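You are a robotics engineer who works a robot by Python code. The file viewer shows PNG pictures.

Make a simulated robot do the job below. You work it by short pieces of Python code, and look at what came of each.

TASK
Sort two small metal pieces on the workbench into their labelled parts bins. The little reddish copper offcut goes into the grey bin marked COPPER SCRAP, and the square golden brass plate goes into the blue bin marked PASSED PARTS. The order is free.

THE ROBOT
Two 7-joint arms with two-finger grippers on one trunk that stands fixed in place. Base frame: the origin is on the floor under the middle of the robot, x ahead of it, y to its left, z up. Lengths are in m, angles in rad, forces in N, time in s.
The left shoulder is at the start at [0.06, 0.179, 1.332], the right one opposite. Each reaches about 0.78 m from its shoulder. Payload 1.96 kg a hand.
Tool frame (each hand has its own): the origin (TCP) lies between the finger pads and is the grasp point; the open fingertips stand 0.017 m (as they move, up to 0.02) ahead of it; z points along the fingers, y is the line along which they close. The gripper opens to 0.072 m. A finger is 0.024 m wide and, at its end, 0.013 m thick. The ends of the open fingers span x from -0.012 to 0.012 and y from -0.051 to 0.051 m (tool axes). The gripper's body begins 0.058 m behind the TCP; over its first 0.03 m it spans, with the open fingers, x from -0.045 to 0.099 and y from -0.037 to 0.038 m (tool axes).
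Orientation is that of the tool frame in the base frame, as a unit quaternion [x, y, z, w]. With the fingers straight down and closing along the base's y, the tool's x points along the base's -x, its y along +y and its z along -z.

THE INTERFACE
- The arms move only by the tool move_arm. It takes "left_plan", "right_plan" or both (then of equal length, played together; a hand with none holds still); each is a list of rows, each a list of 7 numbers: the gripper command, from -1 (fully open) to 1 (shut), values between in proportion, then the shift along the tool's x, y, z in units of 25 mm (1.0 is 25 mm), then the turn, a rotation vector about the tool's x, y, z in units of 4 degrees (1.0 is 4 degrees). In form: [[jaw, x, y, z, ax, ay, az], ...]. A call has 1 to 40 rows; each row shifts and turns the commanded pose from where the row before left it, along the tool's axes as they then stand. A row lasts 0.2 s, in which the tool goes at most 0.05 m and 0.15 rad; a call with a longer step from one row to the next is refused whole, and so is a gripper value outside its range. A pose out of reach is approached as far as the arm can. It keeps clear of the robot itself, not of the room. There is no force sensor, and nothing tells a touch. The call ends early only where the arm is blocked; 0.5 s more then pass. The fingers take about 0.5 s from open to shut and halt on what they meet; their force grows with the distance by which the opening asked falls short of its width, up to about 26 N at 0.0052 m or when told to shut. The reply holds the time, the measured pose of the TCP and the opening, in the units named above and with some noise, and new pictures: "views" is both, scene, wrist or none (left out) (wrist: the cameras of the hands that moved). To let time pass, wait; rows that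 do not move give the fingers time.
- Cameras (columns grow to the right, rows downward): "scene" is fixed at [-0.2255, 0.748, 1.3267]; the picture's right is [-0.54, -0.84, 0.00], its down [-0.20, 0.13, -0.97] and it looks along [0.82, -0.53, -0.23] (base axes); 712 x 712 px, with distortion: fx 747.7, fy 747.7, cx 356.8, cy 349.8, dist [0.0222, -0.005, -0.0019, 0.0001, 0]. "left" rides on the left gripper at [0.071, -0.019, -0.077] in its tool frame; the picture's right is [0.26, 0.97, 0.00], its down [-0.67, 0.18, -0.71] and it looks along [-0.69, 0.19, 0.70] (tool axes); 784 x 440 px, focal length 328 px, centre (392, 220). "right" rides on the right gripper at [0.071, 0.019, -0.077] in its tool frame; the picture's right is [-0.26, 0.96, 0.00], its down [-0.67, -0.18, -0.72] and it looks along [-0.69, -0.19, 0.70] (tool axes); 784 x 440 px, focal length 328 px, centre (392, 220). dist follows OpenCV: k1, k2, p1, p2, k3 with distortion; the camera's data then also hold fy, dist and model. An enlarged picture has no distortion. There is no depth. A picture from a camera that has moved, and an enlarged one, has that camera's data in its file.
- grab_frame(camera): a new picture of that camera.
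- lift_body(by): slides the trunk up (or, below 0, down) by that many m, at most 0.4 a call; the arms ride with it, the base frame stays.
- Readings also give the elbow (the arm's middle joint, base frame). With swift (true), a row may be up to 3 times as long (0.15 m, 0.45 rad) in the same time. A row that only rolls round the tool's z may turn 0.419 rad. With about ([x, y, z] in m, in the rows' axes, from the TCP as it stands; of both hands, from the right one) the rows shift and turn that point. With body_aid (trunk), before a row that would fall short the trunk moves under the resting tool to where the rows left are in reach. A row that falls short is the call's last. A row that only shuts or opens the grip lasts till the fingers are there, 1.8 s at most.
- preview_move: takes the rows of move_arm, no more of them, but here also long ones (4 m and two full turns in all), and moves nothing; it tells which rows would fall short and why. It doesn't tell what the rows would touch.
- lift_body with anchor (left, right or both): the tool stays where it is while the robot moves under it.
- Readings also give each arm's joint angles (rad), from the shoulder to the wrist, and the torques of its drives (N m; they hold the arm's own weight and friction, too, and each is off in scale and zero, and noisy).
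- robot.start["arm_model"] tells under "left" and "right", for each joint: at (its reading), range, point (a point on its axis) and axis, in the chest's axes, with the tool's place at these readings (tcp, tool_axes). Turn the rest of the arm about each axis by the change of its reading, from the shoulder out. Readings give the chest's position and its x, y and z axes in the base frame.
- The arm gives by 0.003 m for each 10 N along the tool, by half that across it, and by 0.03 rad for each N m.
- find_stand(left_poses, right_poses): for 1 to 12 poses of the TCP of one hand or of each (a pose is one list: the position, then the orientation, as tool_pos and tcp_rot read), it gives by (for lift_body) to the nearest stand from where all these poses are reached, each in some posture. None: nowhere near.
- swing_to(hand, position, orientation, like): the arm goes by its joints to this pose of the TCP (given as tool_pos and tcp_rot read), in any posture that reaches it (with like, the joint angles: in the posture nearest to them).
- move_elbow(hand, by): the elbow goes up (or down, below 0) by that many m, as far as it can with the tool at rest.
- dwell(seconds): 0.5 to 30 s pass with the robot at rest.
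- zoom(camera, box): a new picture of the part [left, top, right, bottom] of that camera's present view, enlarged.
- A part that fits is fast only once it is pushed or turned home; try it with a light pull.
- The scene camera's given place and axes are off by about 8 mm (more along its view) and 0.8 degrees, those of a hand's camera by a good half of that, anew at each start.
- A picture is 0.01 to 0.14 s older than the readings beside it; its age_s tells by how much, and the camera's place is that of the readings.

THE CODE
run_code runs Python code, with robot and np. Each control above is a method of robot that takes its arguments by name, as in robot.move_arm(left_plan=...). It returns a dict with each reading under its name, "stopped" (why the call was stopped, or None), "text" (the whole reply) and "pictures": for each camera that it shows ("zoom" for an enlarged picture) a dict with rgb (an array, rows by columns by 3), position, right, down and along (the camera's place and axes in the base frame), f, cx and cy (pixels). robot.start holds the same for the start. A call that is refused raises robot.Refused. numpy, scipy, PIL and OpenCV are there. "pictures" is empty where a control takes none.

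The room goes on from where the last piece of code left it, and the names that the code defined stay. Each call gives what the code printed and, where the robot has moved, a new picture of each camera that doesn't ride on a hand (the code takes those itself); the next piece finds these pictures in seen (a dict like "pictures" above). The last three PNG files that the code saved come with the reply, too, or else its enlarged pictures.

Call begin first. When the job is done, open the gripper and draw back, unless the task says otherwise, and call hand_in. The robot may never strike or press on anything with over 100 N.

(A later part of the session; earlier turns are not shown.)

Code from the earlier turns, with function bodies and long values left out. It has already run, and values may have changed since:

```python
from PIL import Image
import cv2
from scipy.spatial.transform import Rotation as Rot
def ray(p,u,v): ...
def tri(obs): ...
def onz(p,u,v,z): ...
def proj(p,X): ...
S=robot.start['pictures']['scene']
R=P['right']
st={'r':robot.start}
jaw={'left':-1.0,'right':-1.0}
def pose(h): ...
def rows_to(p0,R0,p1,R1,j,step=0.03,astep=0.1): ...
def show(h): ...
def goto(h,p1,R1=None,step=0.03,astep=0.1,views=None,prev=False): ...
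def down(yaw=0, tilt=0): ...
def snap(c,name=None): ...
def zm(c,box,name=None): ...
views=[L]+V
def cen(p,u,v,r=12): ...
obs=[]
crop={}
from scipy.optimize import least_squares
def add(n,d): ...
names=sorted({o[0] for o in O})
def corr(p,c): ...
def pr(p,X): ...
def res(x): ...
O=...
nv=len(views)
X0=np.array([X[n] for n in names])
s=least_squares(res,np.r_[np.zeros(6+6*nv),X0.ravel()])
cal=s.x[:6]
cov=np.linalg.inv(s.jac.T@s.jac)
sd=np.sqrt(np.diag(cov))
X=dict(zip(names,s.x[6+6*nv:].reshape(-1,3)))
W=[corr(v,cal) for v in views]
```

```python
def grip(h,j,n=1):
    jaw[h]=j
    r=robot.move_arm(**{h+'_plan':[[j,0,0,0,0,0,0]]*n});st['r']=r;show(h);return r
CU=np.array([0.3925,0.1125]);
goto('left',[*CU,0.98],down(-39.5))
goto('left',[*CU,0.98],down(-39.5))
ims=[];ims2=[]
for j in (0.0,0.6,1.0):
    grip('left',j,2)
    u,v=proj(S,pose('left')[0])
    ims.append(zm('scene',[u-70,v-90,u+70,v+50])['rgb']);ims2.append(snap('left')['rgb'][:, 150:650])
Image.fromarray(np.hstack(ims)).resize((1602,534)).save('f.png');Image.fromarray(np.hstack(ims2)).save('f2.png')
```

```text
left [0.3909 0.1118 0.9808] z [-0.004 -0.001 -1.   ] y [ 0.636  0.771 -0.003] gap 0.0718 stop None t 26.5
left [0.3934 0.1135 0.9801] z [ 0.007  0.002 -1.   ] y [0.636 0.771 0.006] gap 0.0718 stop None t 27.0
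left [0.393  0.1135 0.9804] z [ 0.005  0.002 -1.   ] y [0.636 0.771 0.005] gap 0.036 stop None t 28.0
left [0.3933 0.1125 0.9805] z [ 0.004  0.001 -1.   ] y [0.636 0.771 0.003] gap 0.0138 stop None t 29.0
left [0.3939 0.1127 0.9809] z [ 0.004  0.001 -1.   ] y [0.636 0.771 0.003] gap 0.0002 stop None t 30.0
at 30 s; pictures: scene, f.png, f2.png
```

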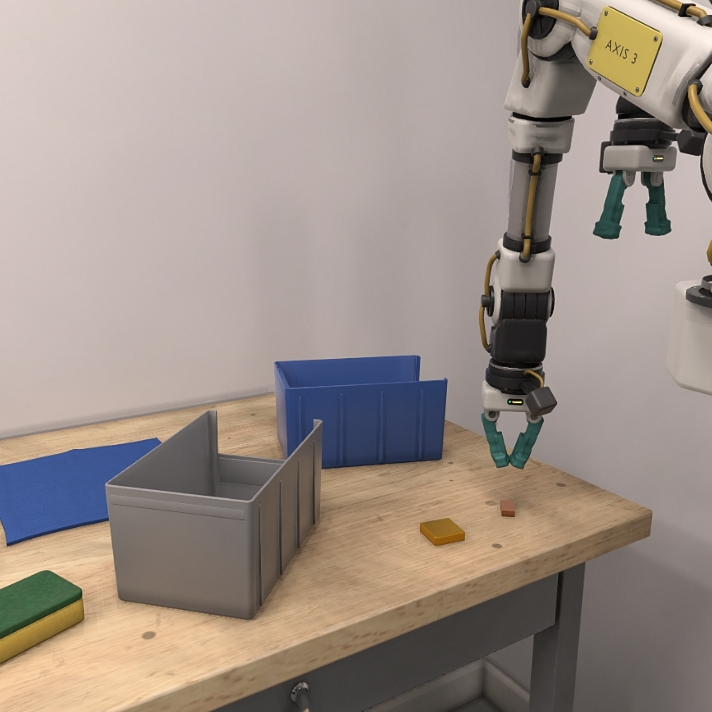

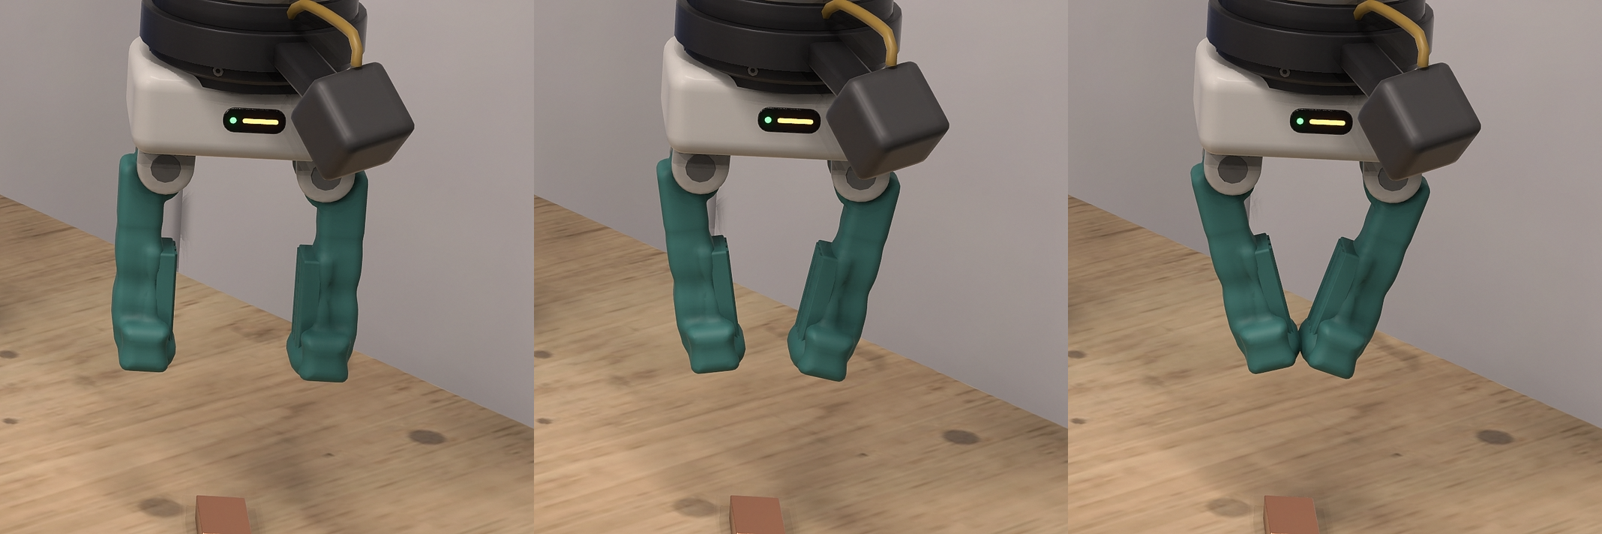

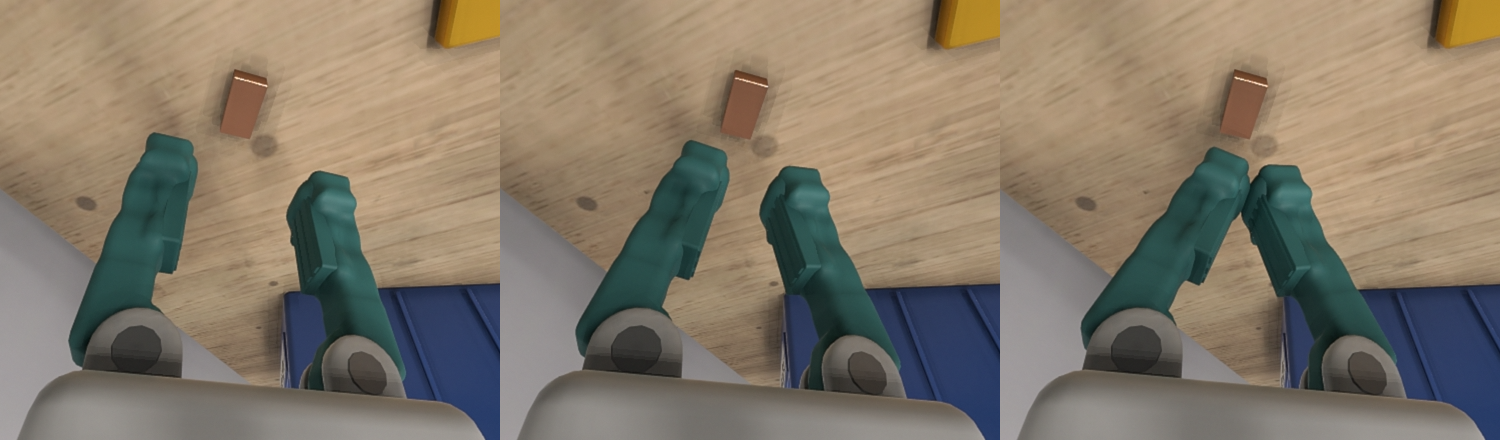

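```python
grip('left',0.0,2)
goto('left',[*CU,0.940],down(-39.5),step=0.01)
p=corr(snap('left'),cal)
def overlay(p,pts,name,box=None,sc=3):
    im=cv2.resize(p['rgb'],None,fx=sc,fy=sc,interpolation=cv2.INTER_CUBIC)
    for q in pts:
        u,v=pr(p,np.array(q))*sc;cv2.circle(im,(int(u),int(v)),4,(255,0,0),-1)
    if box:im=im[box[1]*sc:box[3]*sc,box[0]*sc:box[2]*sc]
    Image.fromarray(im).save(name+'.png')
tp,tR=pose('left')
overlay(p,[X[k] for k in 'abcdA']+[tp+tR.apply([0,0,0.02]),tp],'o',[250,60,550,280])
u,v=proj(S,tp);zm('scene',[u-60,v-60,u+60,v+60],'z')
```

```text
left [0.3935 0.1127 0.9811] z [ 0.  0. -1.] y [0.636 0.771 0.   ] gap 0.036 stop None t 31.0
left [0.3926 0.1127 0.9394] z [ 0.  0. -1.] y [0.636 0.771 0.   ] gap 0.036 stop None t 32.4
at 32 s; pictures: scene, o.png, z.png
```

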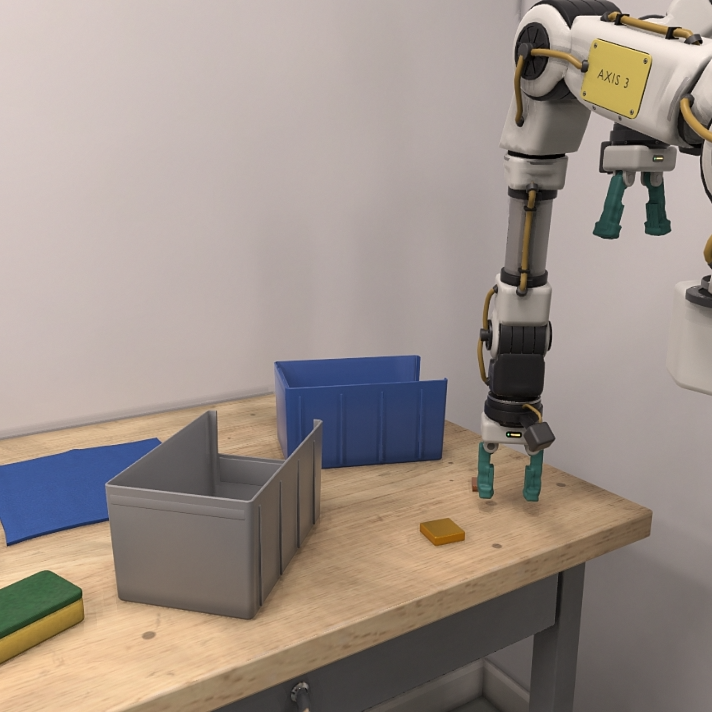

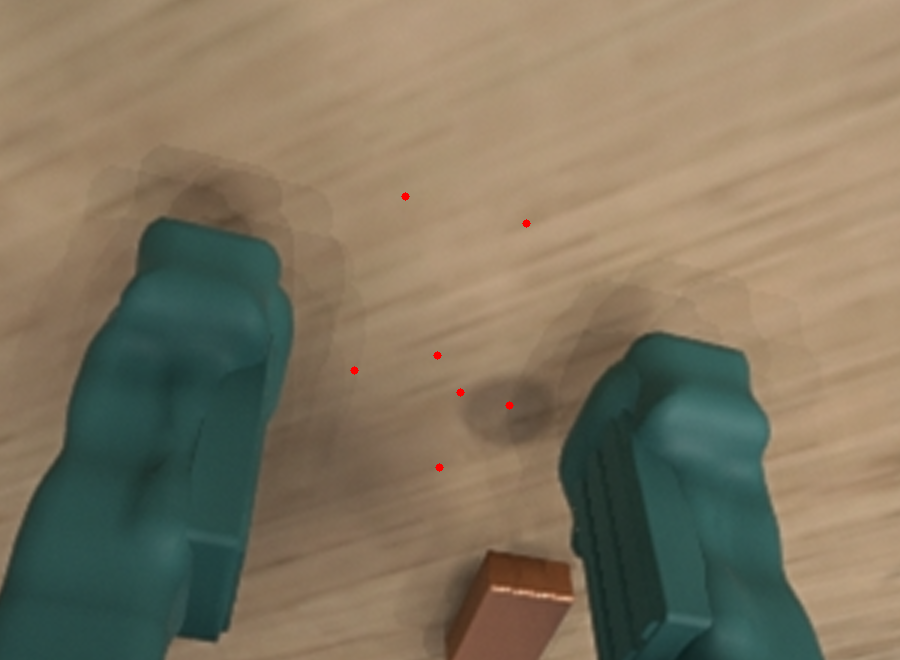

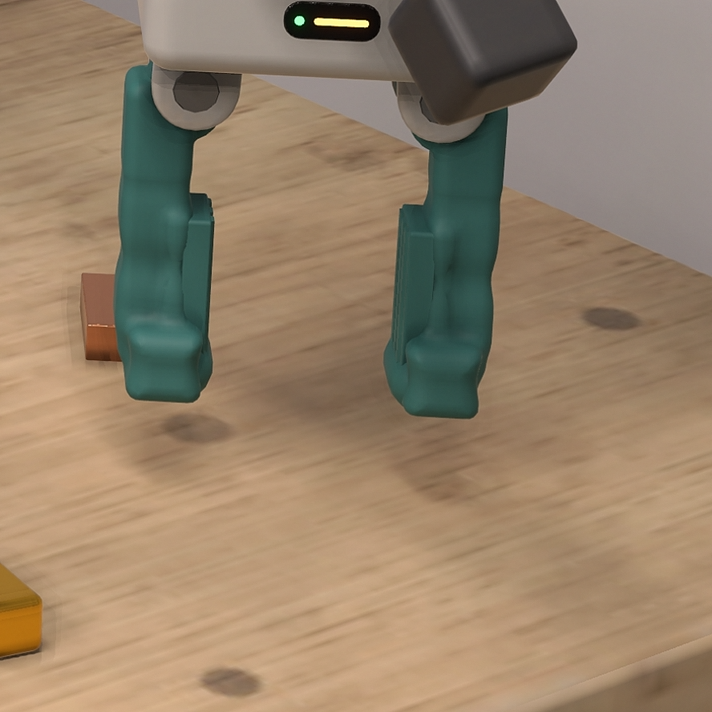

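```python
print(onz(p,250+490/3,60+585/3,0.908),onz(p,250+573/3,60+598/3,0.908))
goto('left',[*CU,1.0],down(-39.5),step=0.02)
p1=corr(snap('left','a'),cal)
st['r']=robot.dwell(seconds=3)
p2=corr(snap('left','b'),cal)
overlay(p2,[X[k] for k in ['NL','NR','FR','FL','A','C']],'o',sc=2)
```

```text
[0.4527 0.0969 0.908 ] [0.4625 0.1093 0.908 ]
left [0.3909 0.1121 0.9998] z [ 0.003  0.001 -1.   ] y [0.636 0.771 0.003] gap 0.036 stop None t 33.6
at 37 s; pictures: scene, a.png, b.png, o.png
```

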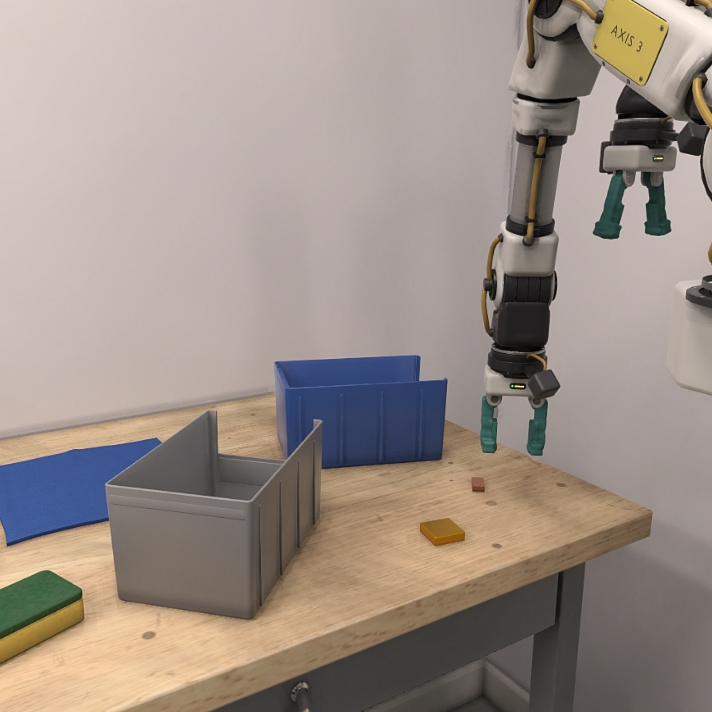

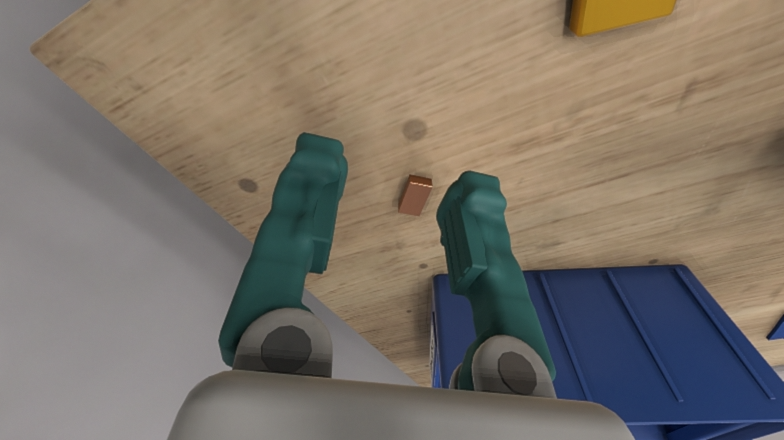

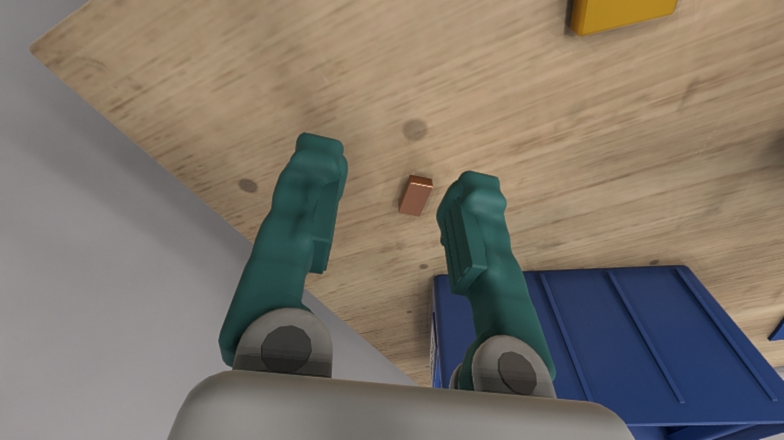

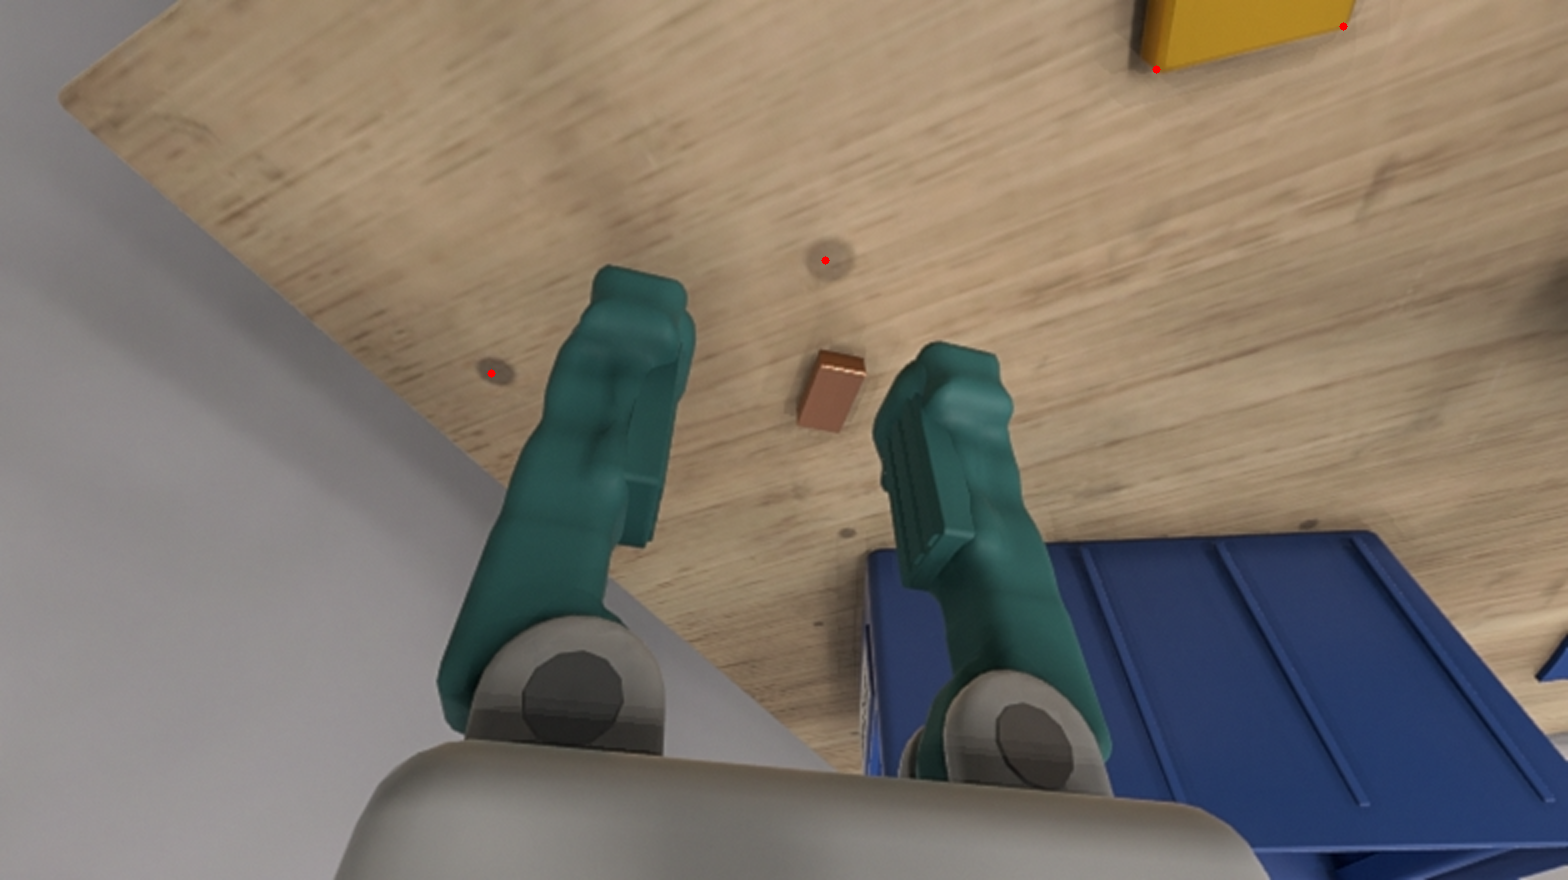

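```python
c4=np.array([onz(p2,u/2,v/2,0.908) for u,v in [(818,366),(866,373),(839,432),(797,426)]]);print(c4,c4.mean(0))
d=(c4[2]+c4[3]-c4[0]-c4[1])/2;print(np.degrees(np.arctan2(d[1],d[0])),np.linalg.norm(d))
CU=c4.mean(0)[:2]
goto('left',[*CU,0.985],down(-40),step=0.02)
goto('left',[*CU,0.945],down(-40),step=0.01)
p=corr(snap('left'),cal);tp,tR=pose('left')
overlay(p,list(c4),'o',[250,60,550,280])
```

```text
[[0.4515 0.0979 0.908 ]
 [0.4609 0.1114 0.908 ]
 [0.4834 0.0933 0.908 ]
 [0.4743 0.0806 0.908 ]] [0.467525 0.0958   0.908   ]
-38.00609504584541 0.028745651845105205
left [0.469  0.0961 0.985 ] z [ 0.005 -0.004 -1.   ] y [0.645 0.765 0.   ] gap 0.036 stop None t 37.9
left [0.4668 0.0952 0.9457] z [ 0.001  0.008 -1.   ] y [0.643 0.766 0.007] gap 0.036 stop None t 39.4
at 39 s; pictures: scene, o.png
```

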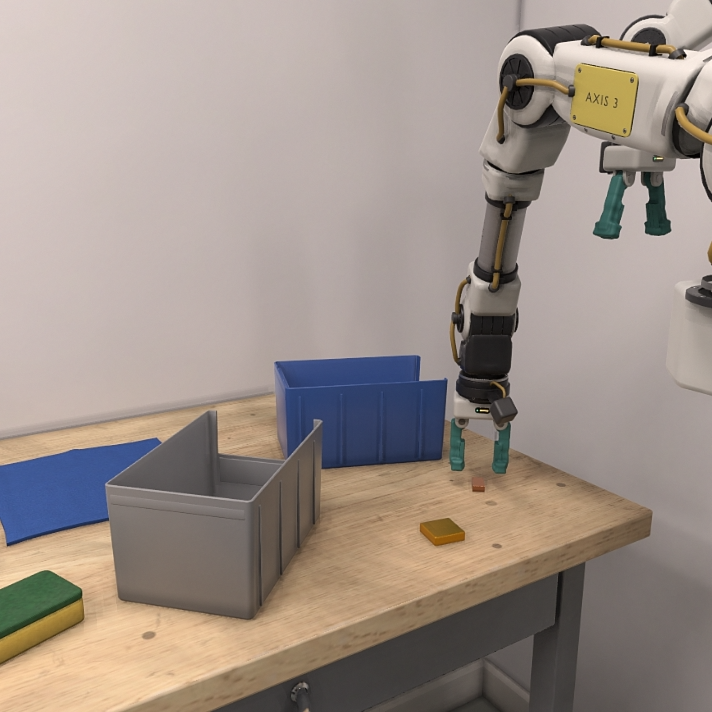

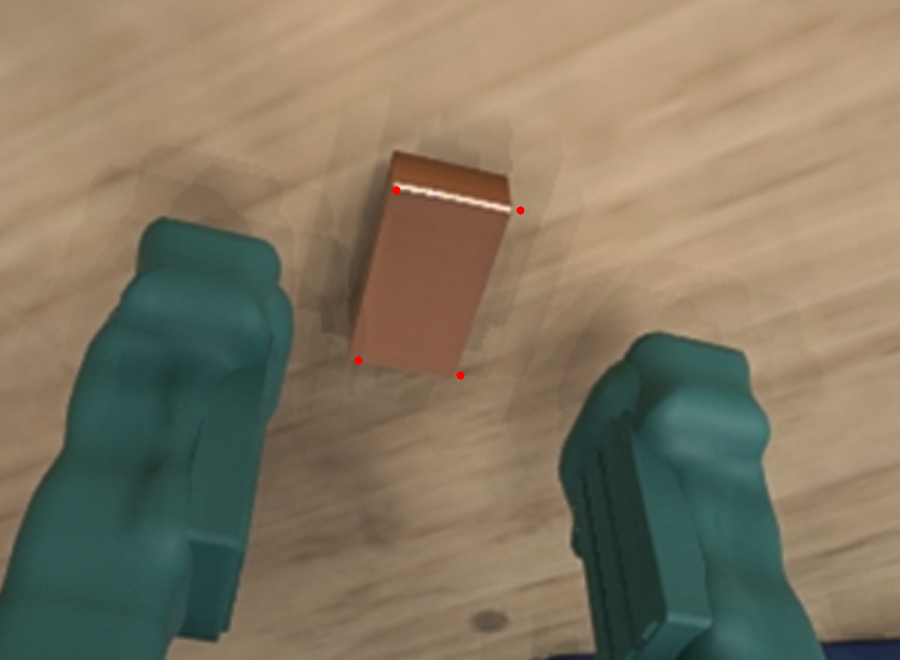

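```python
CU=np.array([0.4672,0.0954])
goto('left',[*CU,0.928],down(-39.5),step=0.006)
goto('left',[*CU,0.9212],down(-39.5),step=0.004)
p=corr(snap('left'),cal);tp,tR=pose('left')
overlay(p,list(c4),'o',[250,60,550,280])
u,v=proj(S,tp);zm('scene',[u-60,v-60,u+60,v+60],'z');print(st['r']['left_joint torques'])
```

```text
left [0.4684 0.0968 0.9266] z [ 0.001 -0.004 -1.   ] y [ 0.635  0.773 -0.003] gap 0.036 stop None t 40.4
left [0.4662 0.0956 0.9211] z [ 0.001 -0.004 -1.   ] y [ 0.635  0.773 -0.003] gap 0.036 stop None t 41.3
[-0.09, -14.24, 1.09, -2.71, 0.02, -0.06, 0.1]
at 41 s; pictures: scene, o.png, z.png
```

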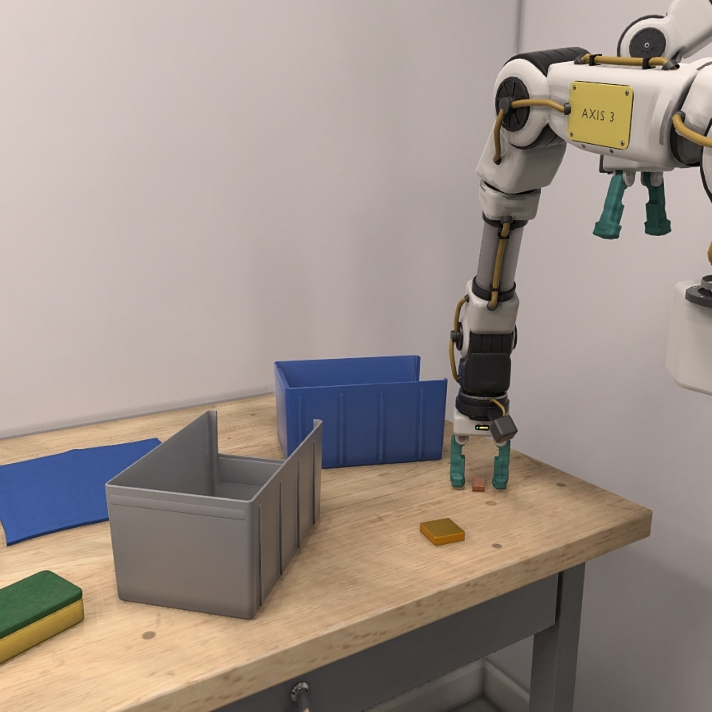

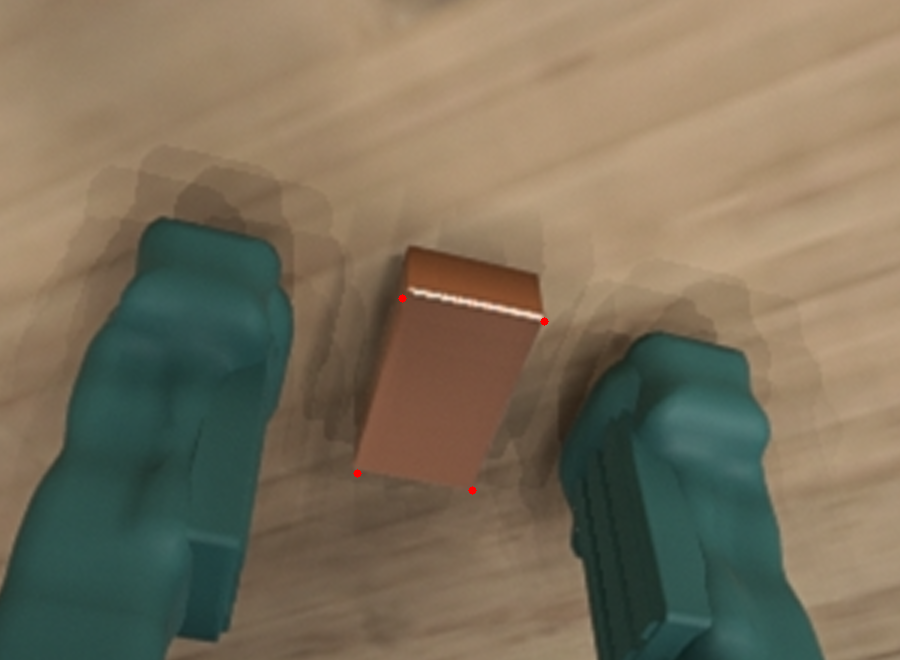

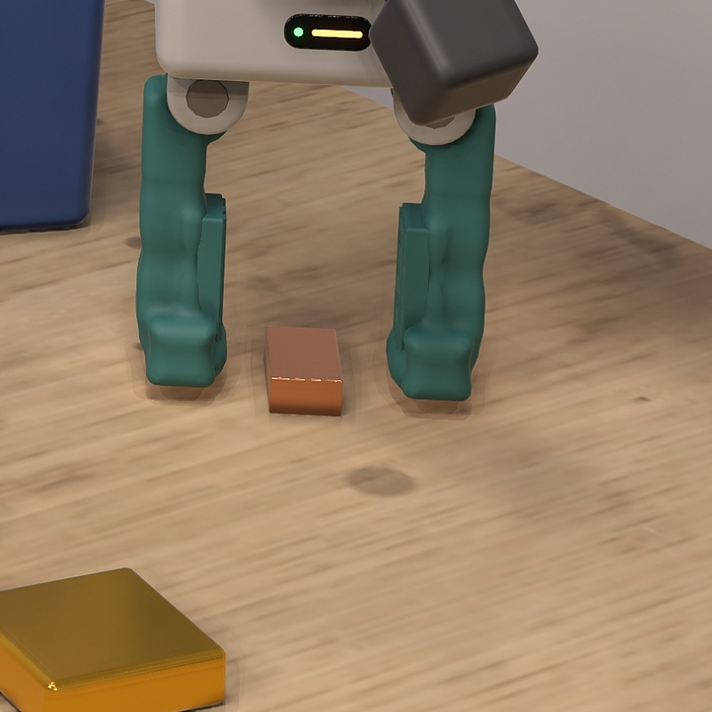

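```python
st['r']=robot.move_arm(left_plan=[[0,0,0,0.001/0.025,0,0,0]]);show('left')
grip('left',0.4,1)
grip('left',1.0,3)
print(st['r']['left_joint torques'])
tp,tR=pose('left');u,v=proj(S,tp);zm('scene',[u-60,v-60,u+60,v+60],'z0')
zg=tp[2]
goto('left',tp+[0,0,0.04],down(-39.5),step=0.008)
p=corr(snap('left','a'),cal);tp,tR=pose('left')
u,v=proj(S,tp);zm('scene',[u-60,v-60,u+60,v+60],'z')
```

```text
left [0.4659 0.093  0.921 ] z [ 0.001 -0.004 -1.   ] y [ 0.635  0.773 -0.003] gap 0.036 stop None t 41.8
left [0.4666 0.0961 0.9208] z [-0.001 -0.002 -1.   ] y [ 0.635  0.773 -0.002] gap 0.0222 stop None t 42.6
left [0.4659 0.094  0.9251] z [ 0.003 -0.003 -1.   ] y [ 0.636  0.771 -0.001] gap 0.0003 stop None t 44.0
[0.15, -9.71, 0.61, -1.66, 0.01, -0.01, 0.03]
left [0.4654 0.0937 0.9626] z [-0.009  0.005 -1.   ] y [ 0.638  0.77  -0.002] gap 0.0003 stop None t 45.6
at 46 s; pictures: scene, z0.png, a.png, z.png
```

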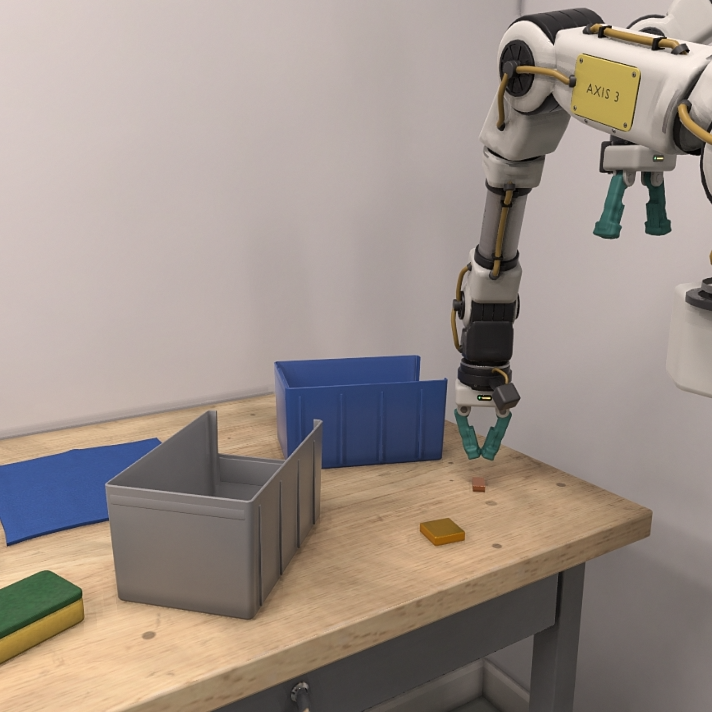

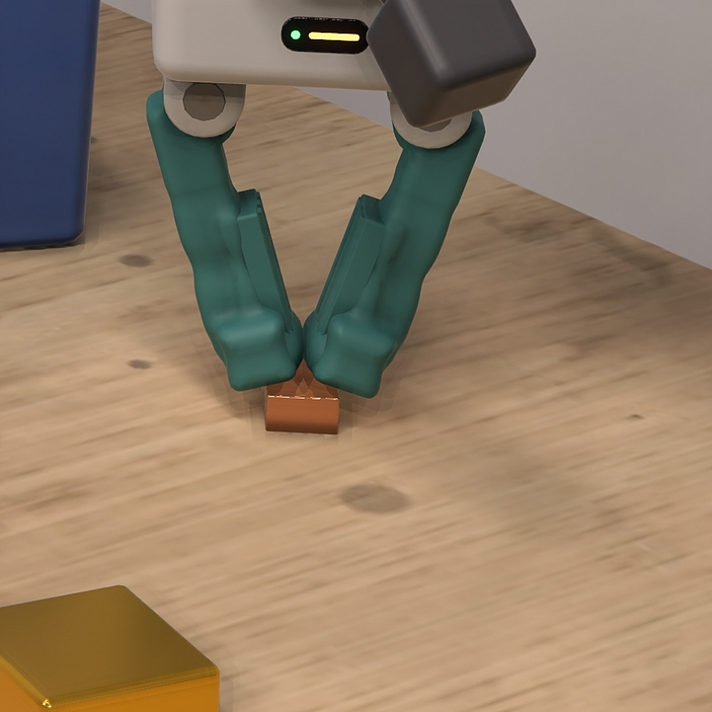

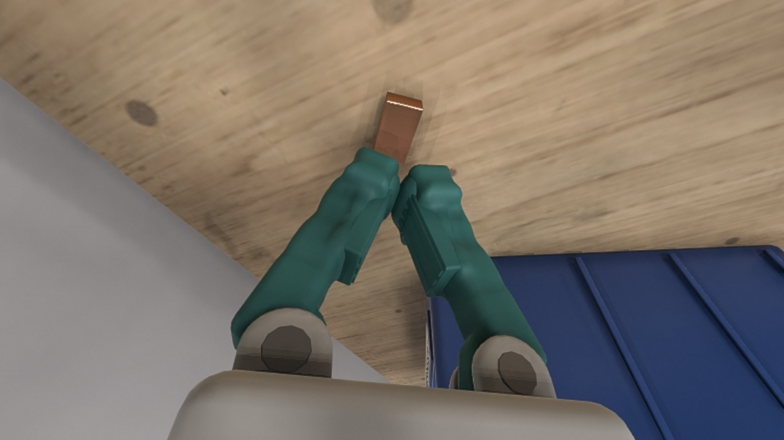

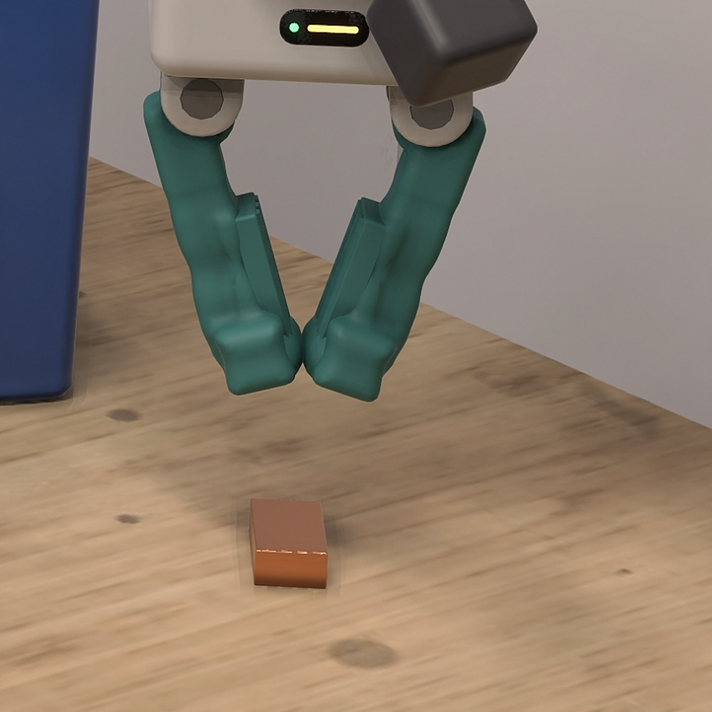

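```python
def J(g):return float(1-2*g/0.0718)
grip('left',J(0.029),2)
p=corr(snap('left'),cal);overlay(p,list(c4),'o0',[250,60,550,280])
goto('left',[*CU,0.94],down(-39.5),step=0.008)
goto('left',[*CU,0.924],down(-39.5),step=0.004)
print(st['r']['left_joint torques'])
def nudge(h,d):
    _,Rr=pose(h);st['r']=robot.move_arm(**{h+'_plan':[[jaw[h]]+[float(x) for x in Rr.inv().apply(d)/0.025]+[0,0,0],[jaw[h],0,0,0,0,0,0]]})
    print(st['r'][h+'_tool_pos'],st['r'][h+'_joint torques'],st['r']['stopped'],st['r'][h+'_finger_gap'])
for i in range(5):nudge('left',[0,0,-0.001])
p=corr(snap('left'),cal);tp,tR=pose('left')
overlay(p,list(c4),'o',[250,60,550,280])
u,v=proj(S,[*CU,0.92]);BOX=[u-60,v-60,u+60,v+60];zm('scene',BOX,'z')
```

```text
left [0.4657 0.0946 0.962 ] z [-0.009  0.003 -1.   ] y [ 0.638  0.77  -0.003] gap 0.0291 stop None t 46.6
left [0.4691 0.0944 0.941 ] z [ 0.002 -0.001 -1.   ] y [0.638 0.77  0.001] gap 0.0291 stop None t 47.6
left [0.4675 0.0957 0.923 ] z [ 0.003  0.001 -1.   ] y [0.636 0.771 0.003] gap 0.0291 stop None t 49.0
[0.51, -14.21, 1.48, -3.12, -0.04, -0.04, 0.0]
[0.466, 0.096, 0.9206] [-0.16, -14.19, 1.31, -3.21, 0.05, -0.03, 0.07] None 0.0291
[0.4658, 0.0967, 0.9212] [-0.21, -14.12, 1.26, -3.28, 0.05, -0.04, 0.04] None 0.0291
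[0.4658, 0.0967, 0.9212] [0.19, -14.4, 1.56, -3.29, 0.05, 0.06, -0.01] None 0.0291
[0.4649, 0.0975, 0.9201] [0.5, -13.51, 1.53, -3.78, 0.06, -0.31, -0.02] None 0.029
[0.4649, 0.0975, 0.9201] [-0.76, -12.35, 2.04, -3.49, 0.08, -0.33, 0.03] None 0.029
at 52 s; pictures: scene, o0.png, o.png, z.png
```

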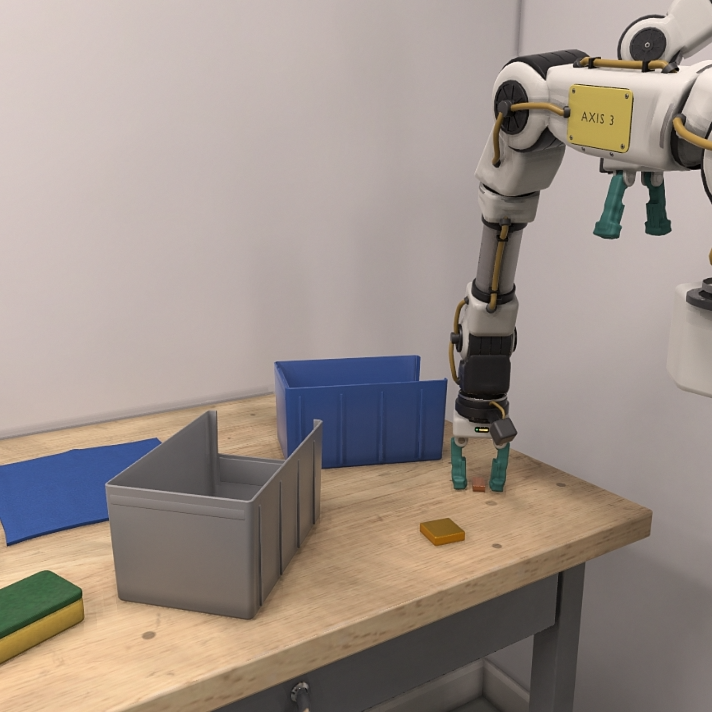

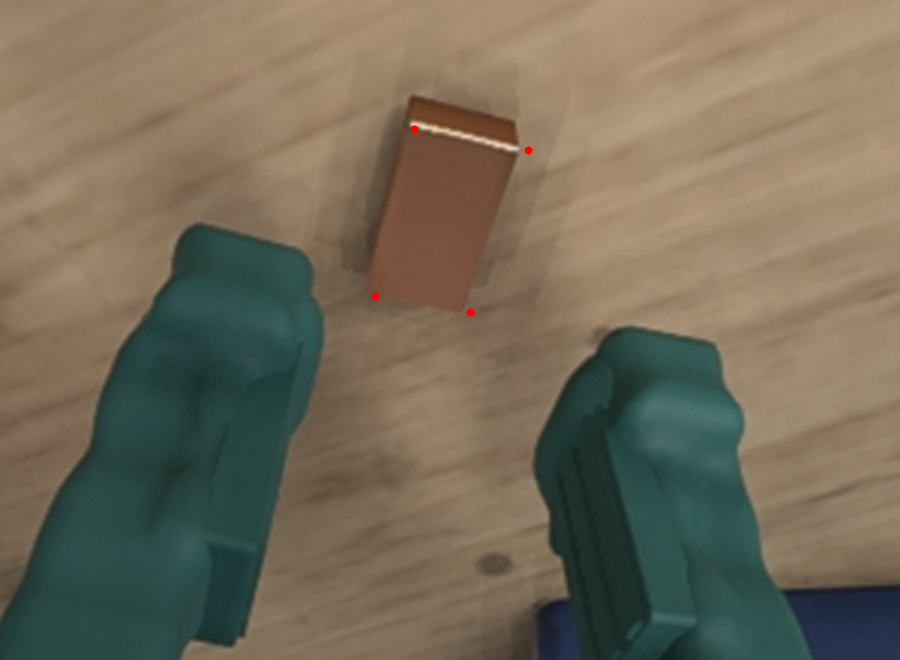

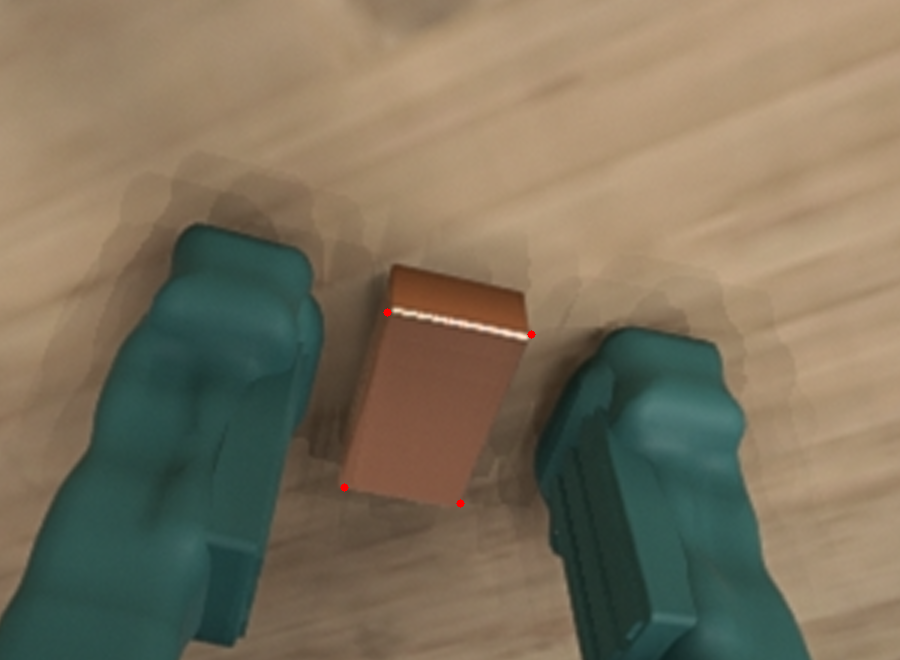

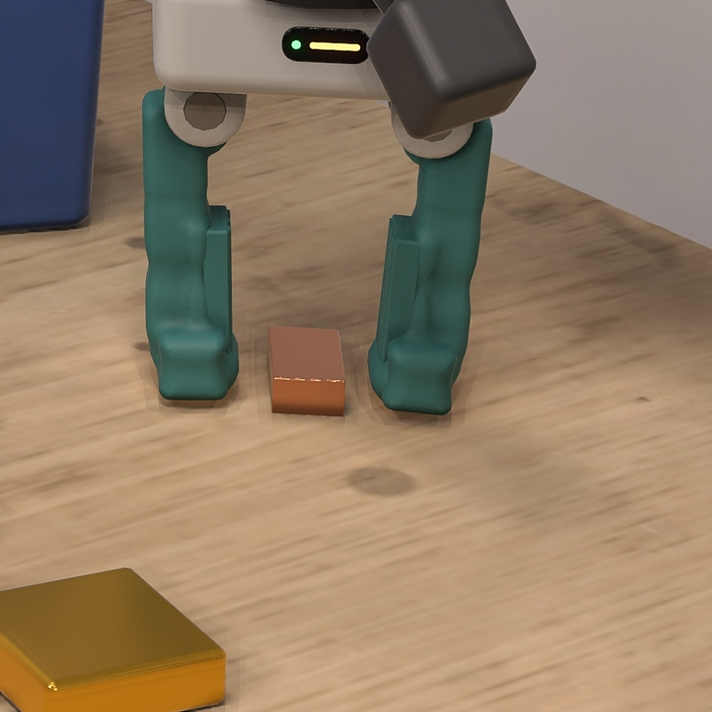

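```python
grip('left',J(0.020),2);print(st['r']['left_joint torques'])
zm('scene',BOX,'z0')
grip('left',J(0.0132),3);print(st['r']['left_joint torques'])
zm('scene',BOX,'z')
p=corr(snap('left'),cal);overlay(p,[],'o',[250,60,550,280])
```

```text
left [0.465  0.0956 0.9199] z [ 0.  0. -1.] y [0.638 0.77  0.   ] gap 0.0188 stop None t 52.4
[-0.01, -13.14, 1.33, -3.24, 0.02, -0.35, 0.07]
left [0.4653 0.0961 0.9198] z [ 0.002  0.006 -1.   ] y [0.638 0.77  0.006] gap 0.0158 stop None t 53.6
[0.71, -13.25, 0.57, -2.97, -0.04, 0.11, 0.03]
at 54 s; pictures: scene, z0.png, z.png, o.png
```

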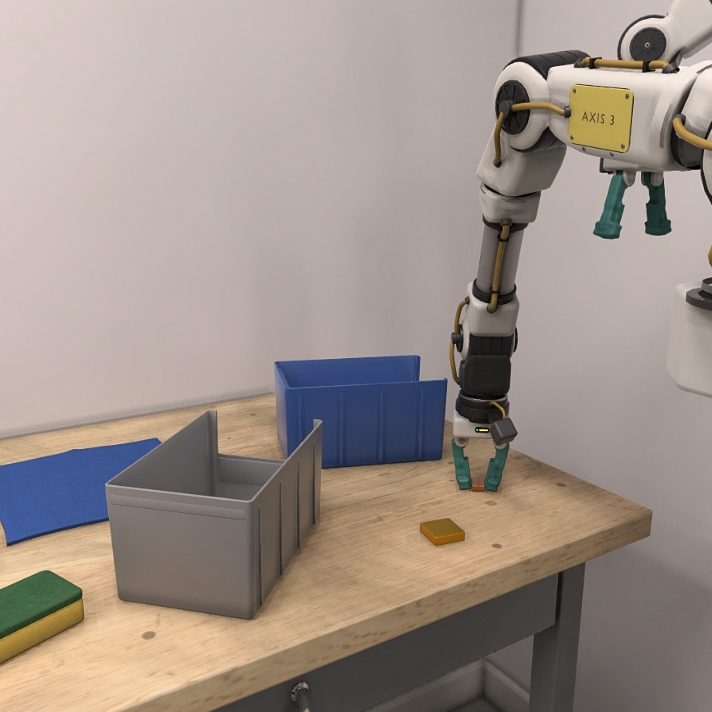

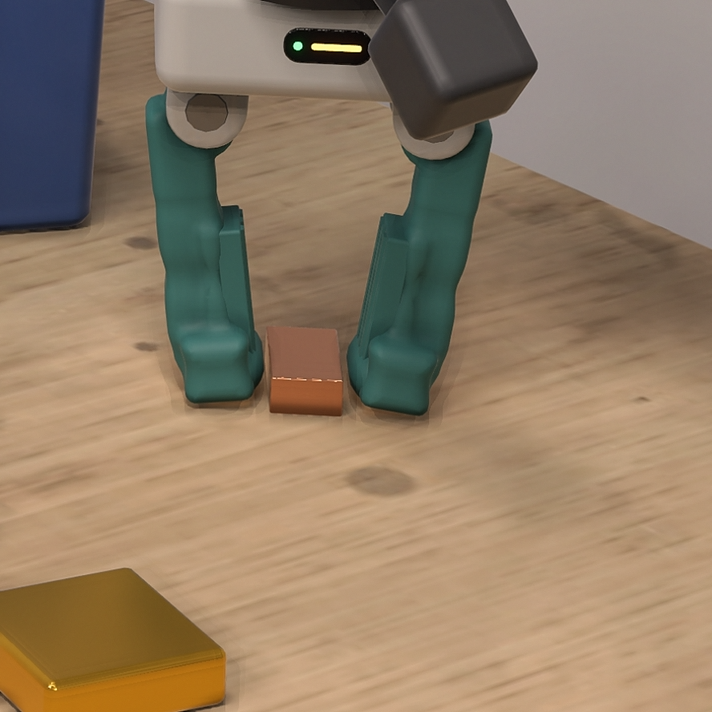

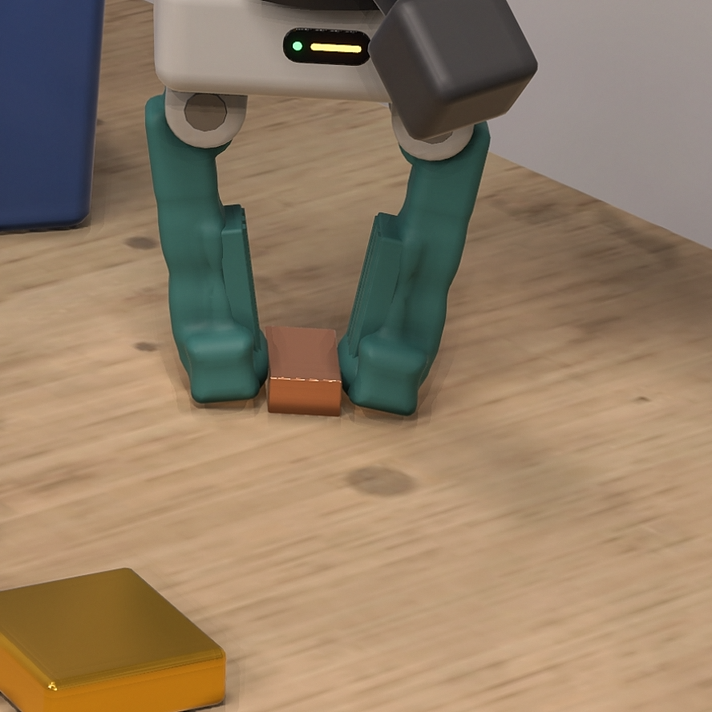

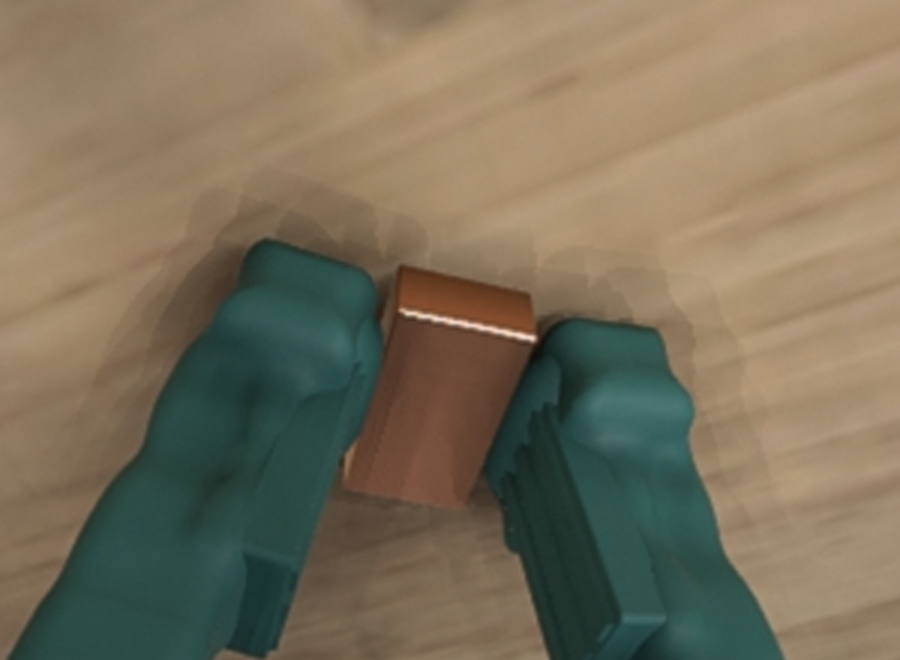

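```python
tp,tR=pose('left')
goto('left',tp+[0,0,0.018],down(-39.5),step=0.003)
zm('scene',BOX,'z0')
st['r']=robot.dwell(seconds=2);show('left')
zm('scene',BOX,'z')
p=corr(snap('left'),cal);overlay(p,[],'o',[250,60,550,280])
```

```text
left [0.4658 0.0965 0.936 ] z [ 0.005 -0.004 -1.   ] y [0.629 0.777 0.   ] gap 0.0158 stop None t 55.4
left [0.4663 0.0959 0.9358] z [ 0.005 -0.004 -1.   ] y [0.629 0.777 0.   ] gap 0.0158 stop None t 57.4
at 57 s; pictures: scene, z0.png, z.png, o.png
```

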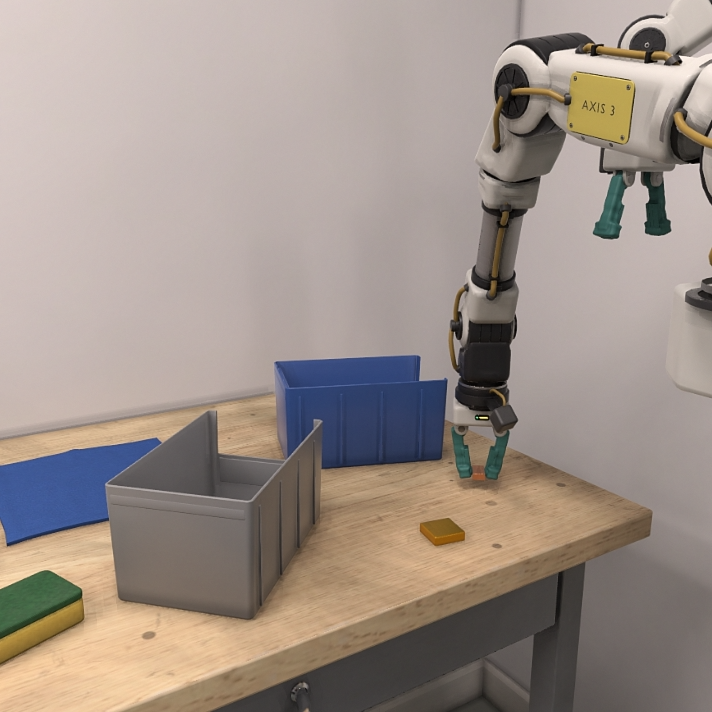

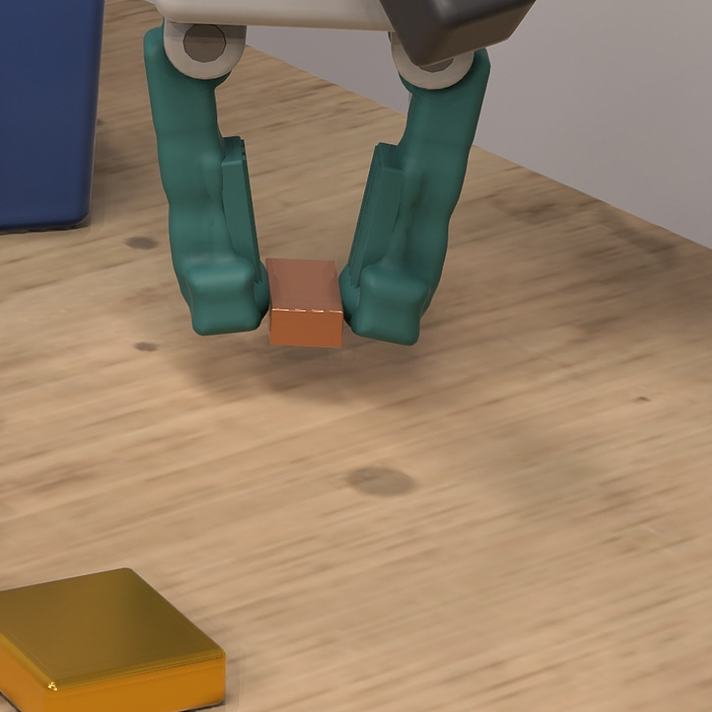

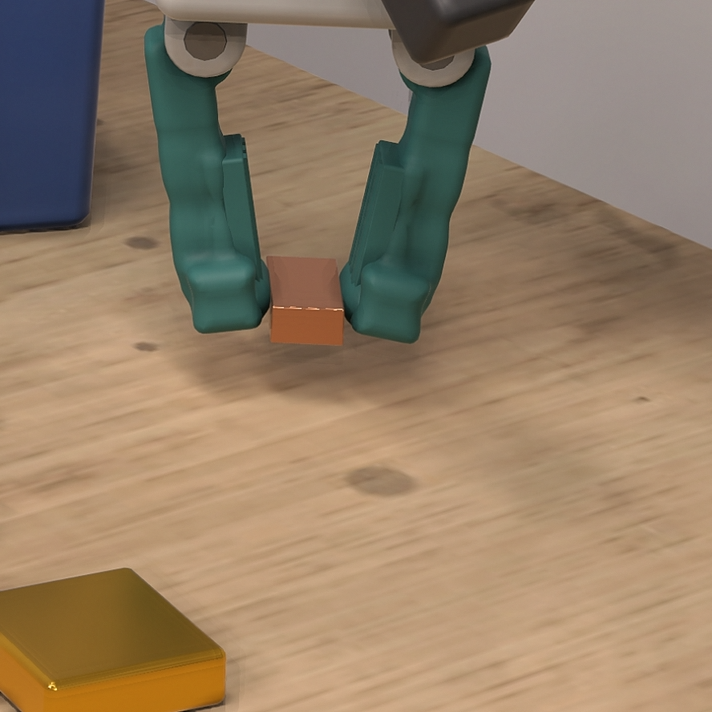

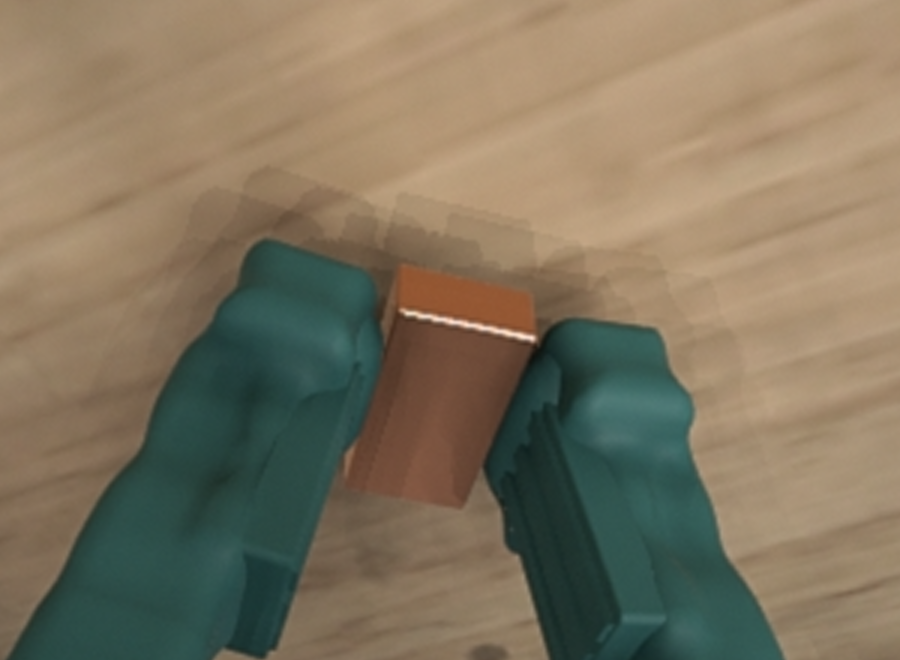

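```python
def preview(h,wps):
    p0,R0=pose(h);rows=[]
    for p1,R1 in wps:
        rows+=rows_to(p0,R0,np.array(p1,float),R1,jaw[h],0.05,0.14);p0,R0=np.array(p1,float),R1
    print(len(rows),robot.preview_move(**{h+'_plan':rows})['text'])
G=np.array([0.496,0.434])
preview('left',[([0.45,0.13,1.075],down(-40)),([*G,1.075],down(-45.6)),([*G,0.925],down(-45.6))])
goto('left',[0.45,0.13,1.075],down(-40),step=0.015)
if st['r']['left_finger_gap']>0.0148:
    goto('left',[*G,1.075],down(-45.6),step=0.015)
p=corr(snap('left','a'),cal);print(st['r']['text'])
```

```text
13 every row is in reach
left [0.4494 0.1309 1.0741] z [-0.001 -0.004 -1.   ] y [ 0.643  0.766 -0.004] gap 0.0158 stop None t 59.9
left [0.4985 0.4336 1.0764] z [-0.006  0.002 -1.   ] y [ 0.72   0.694 -0.002] gap 0.0158 stop None t 64.8
clock: 64.8
left_tool_pos: [0.4985, 0.4336, 1.0764]
left_tcp_rot: [0.391, 0.92, 0.0, -0.003]
left_finger_gap: 0.0158
left_joint angles: [0.745, 1.042, 0.347, 1.285, -0.396, 0.883, -1.108]
left_joint torques: [0.2, -15.78, 2.34, -5.49, 0.09, 0.12, -0.01]
left_elbow: [0.2526, 0.3387, 1.4421]
right_tool_pos: [0.34, -0.0109, 1.2586]
right_tcp_rot: [0.0, 1.0, -0.001, -0.001]
right_finger_gap: 0.0718
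right_joint angles: [-0.536, 0.054, 0.003, 2.133, 0.0, 0.953, 0.541]
right_joint torques: [0.77, -9.57, 0.0, -5.53, 0.02, 0.05, 0.11]
right_elbow: [0.1031, -0.1546, 1.6018]
left joints allow a turn about the tool's z of: [1.92, -4.712]
trunk travel left (down, up): [-0.877, 0.113]
chest position: [0.001, 0.0011, 1.3333]
chest axes: [[1.0, 0.0, -0.0017], [0.0, 1.0, -0.0011], [0.0017, 0.0011, 1.0]]
at 65 s; pictures: scene, a.png
```

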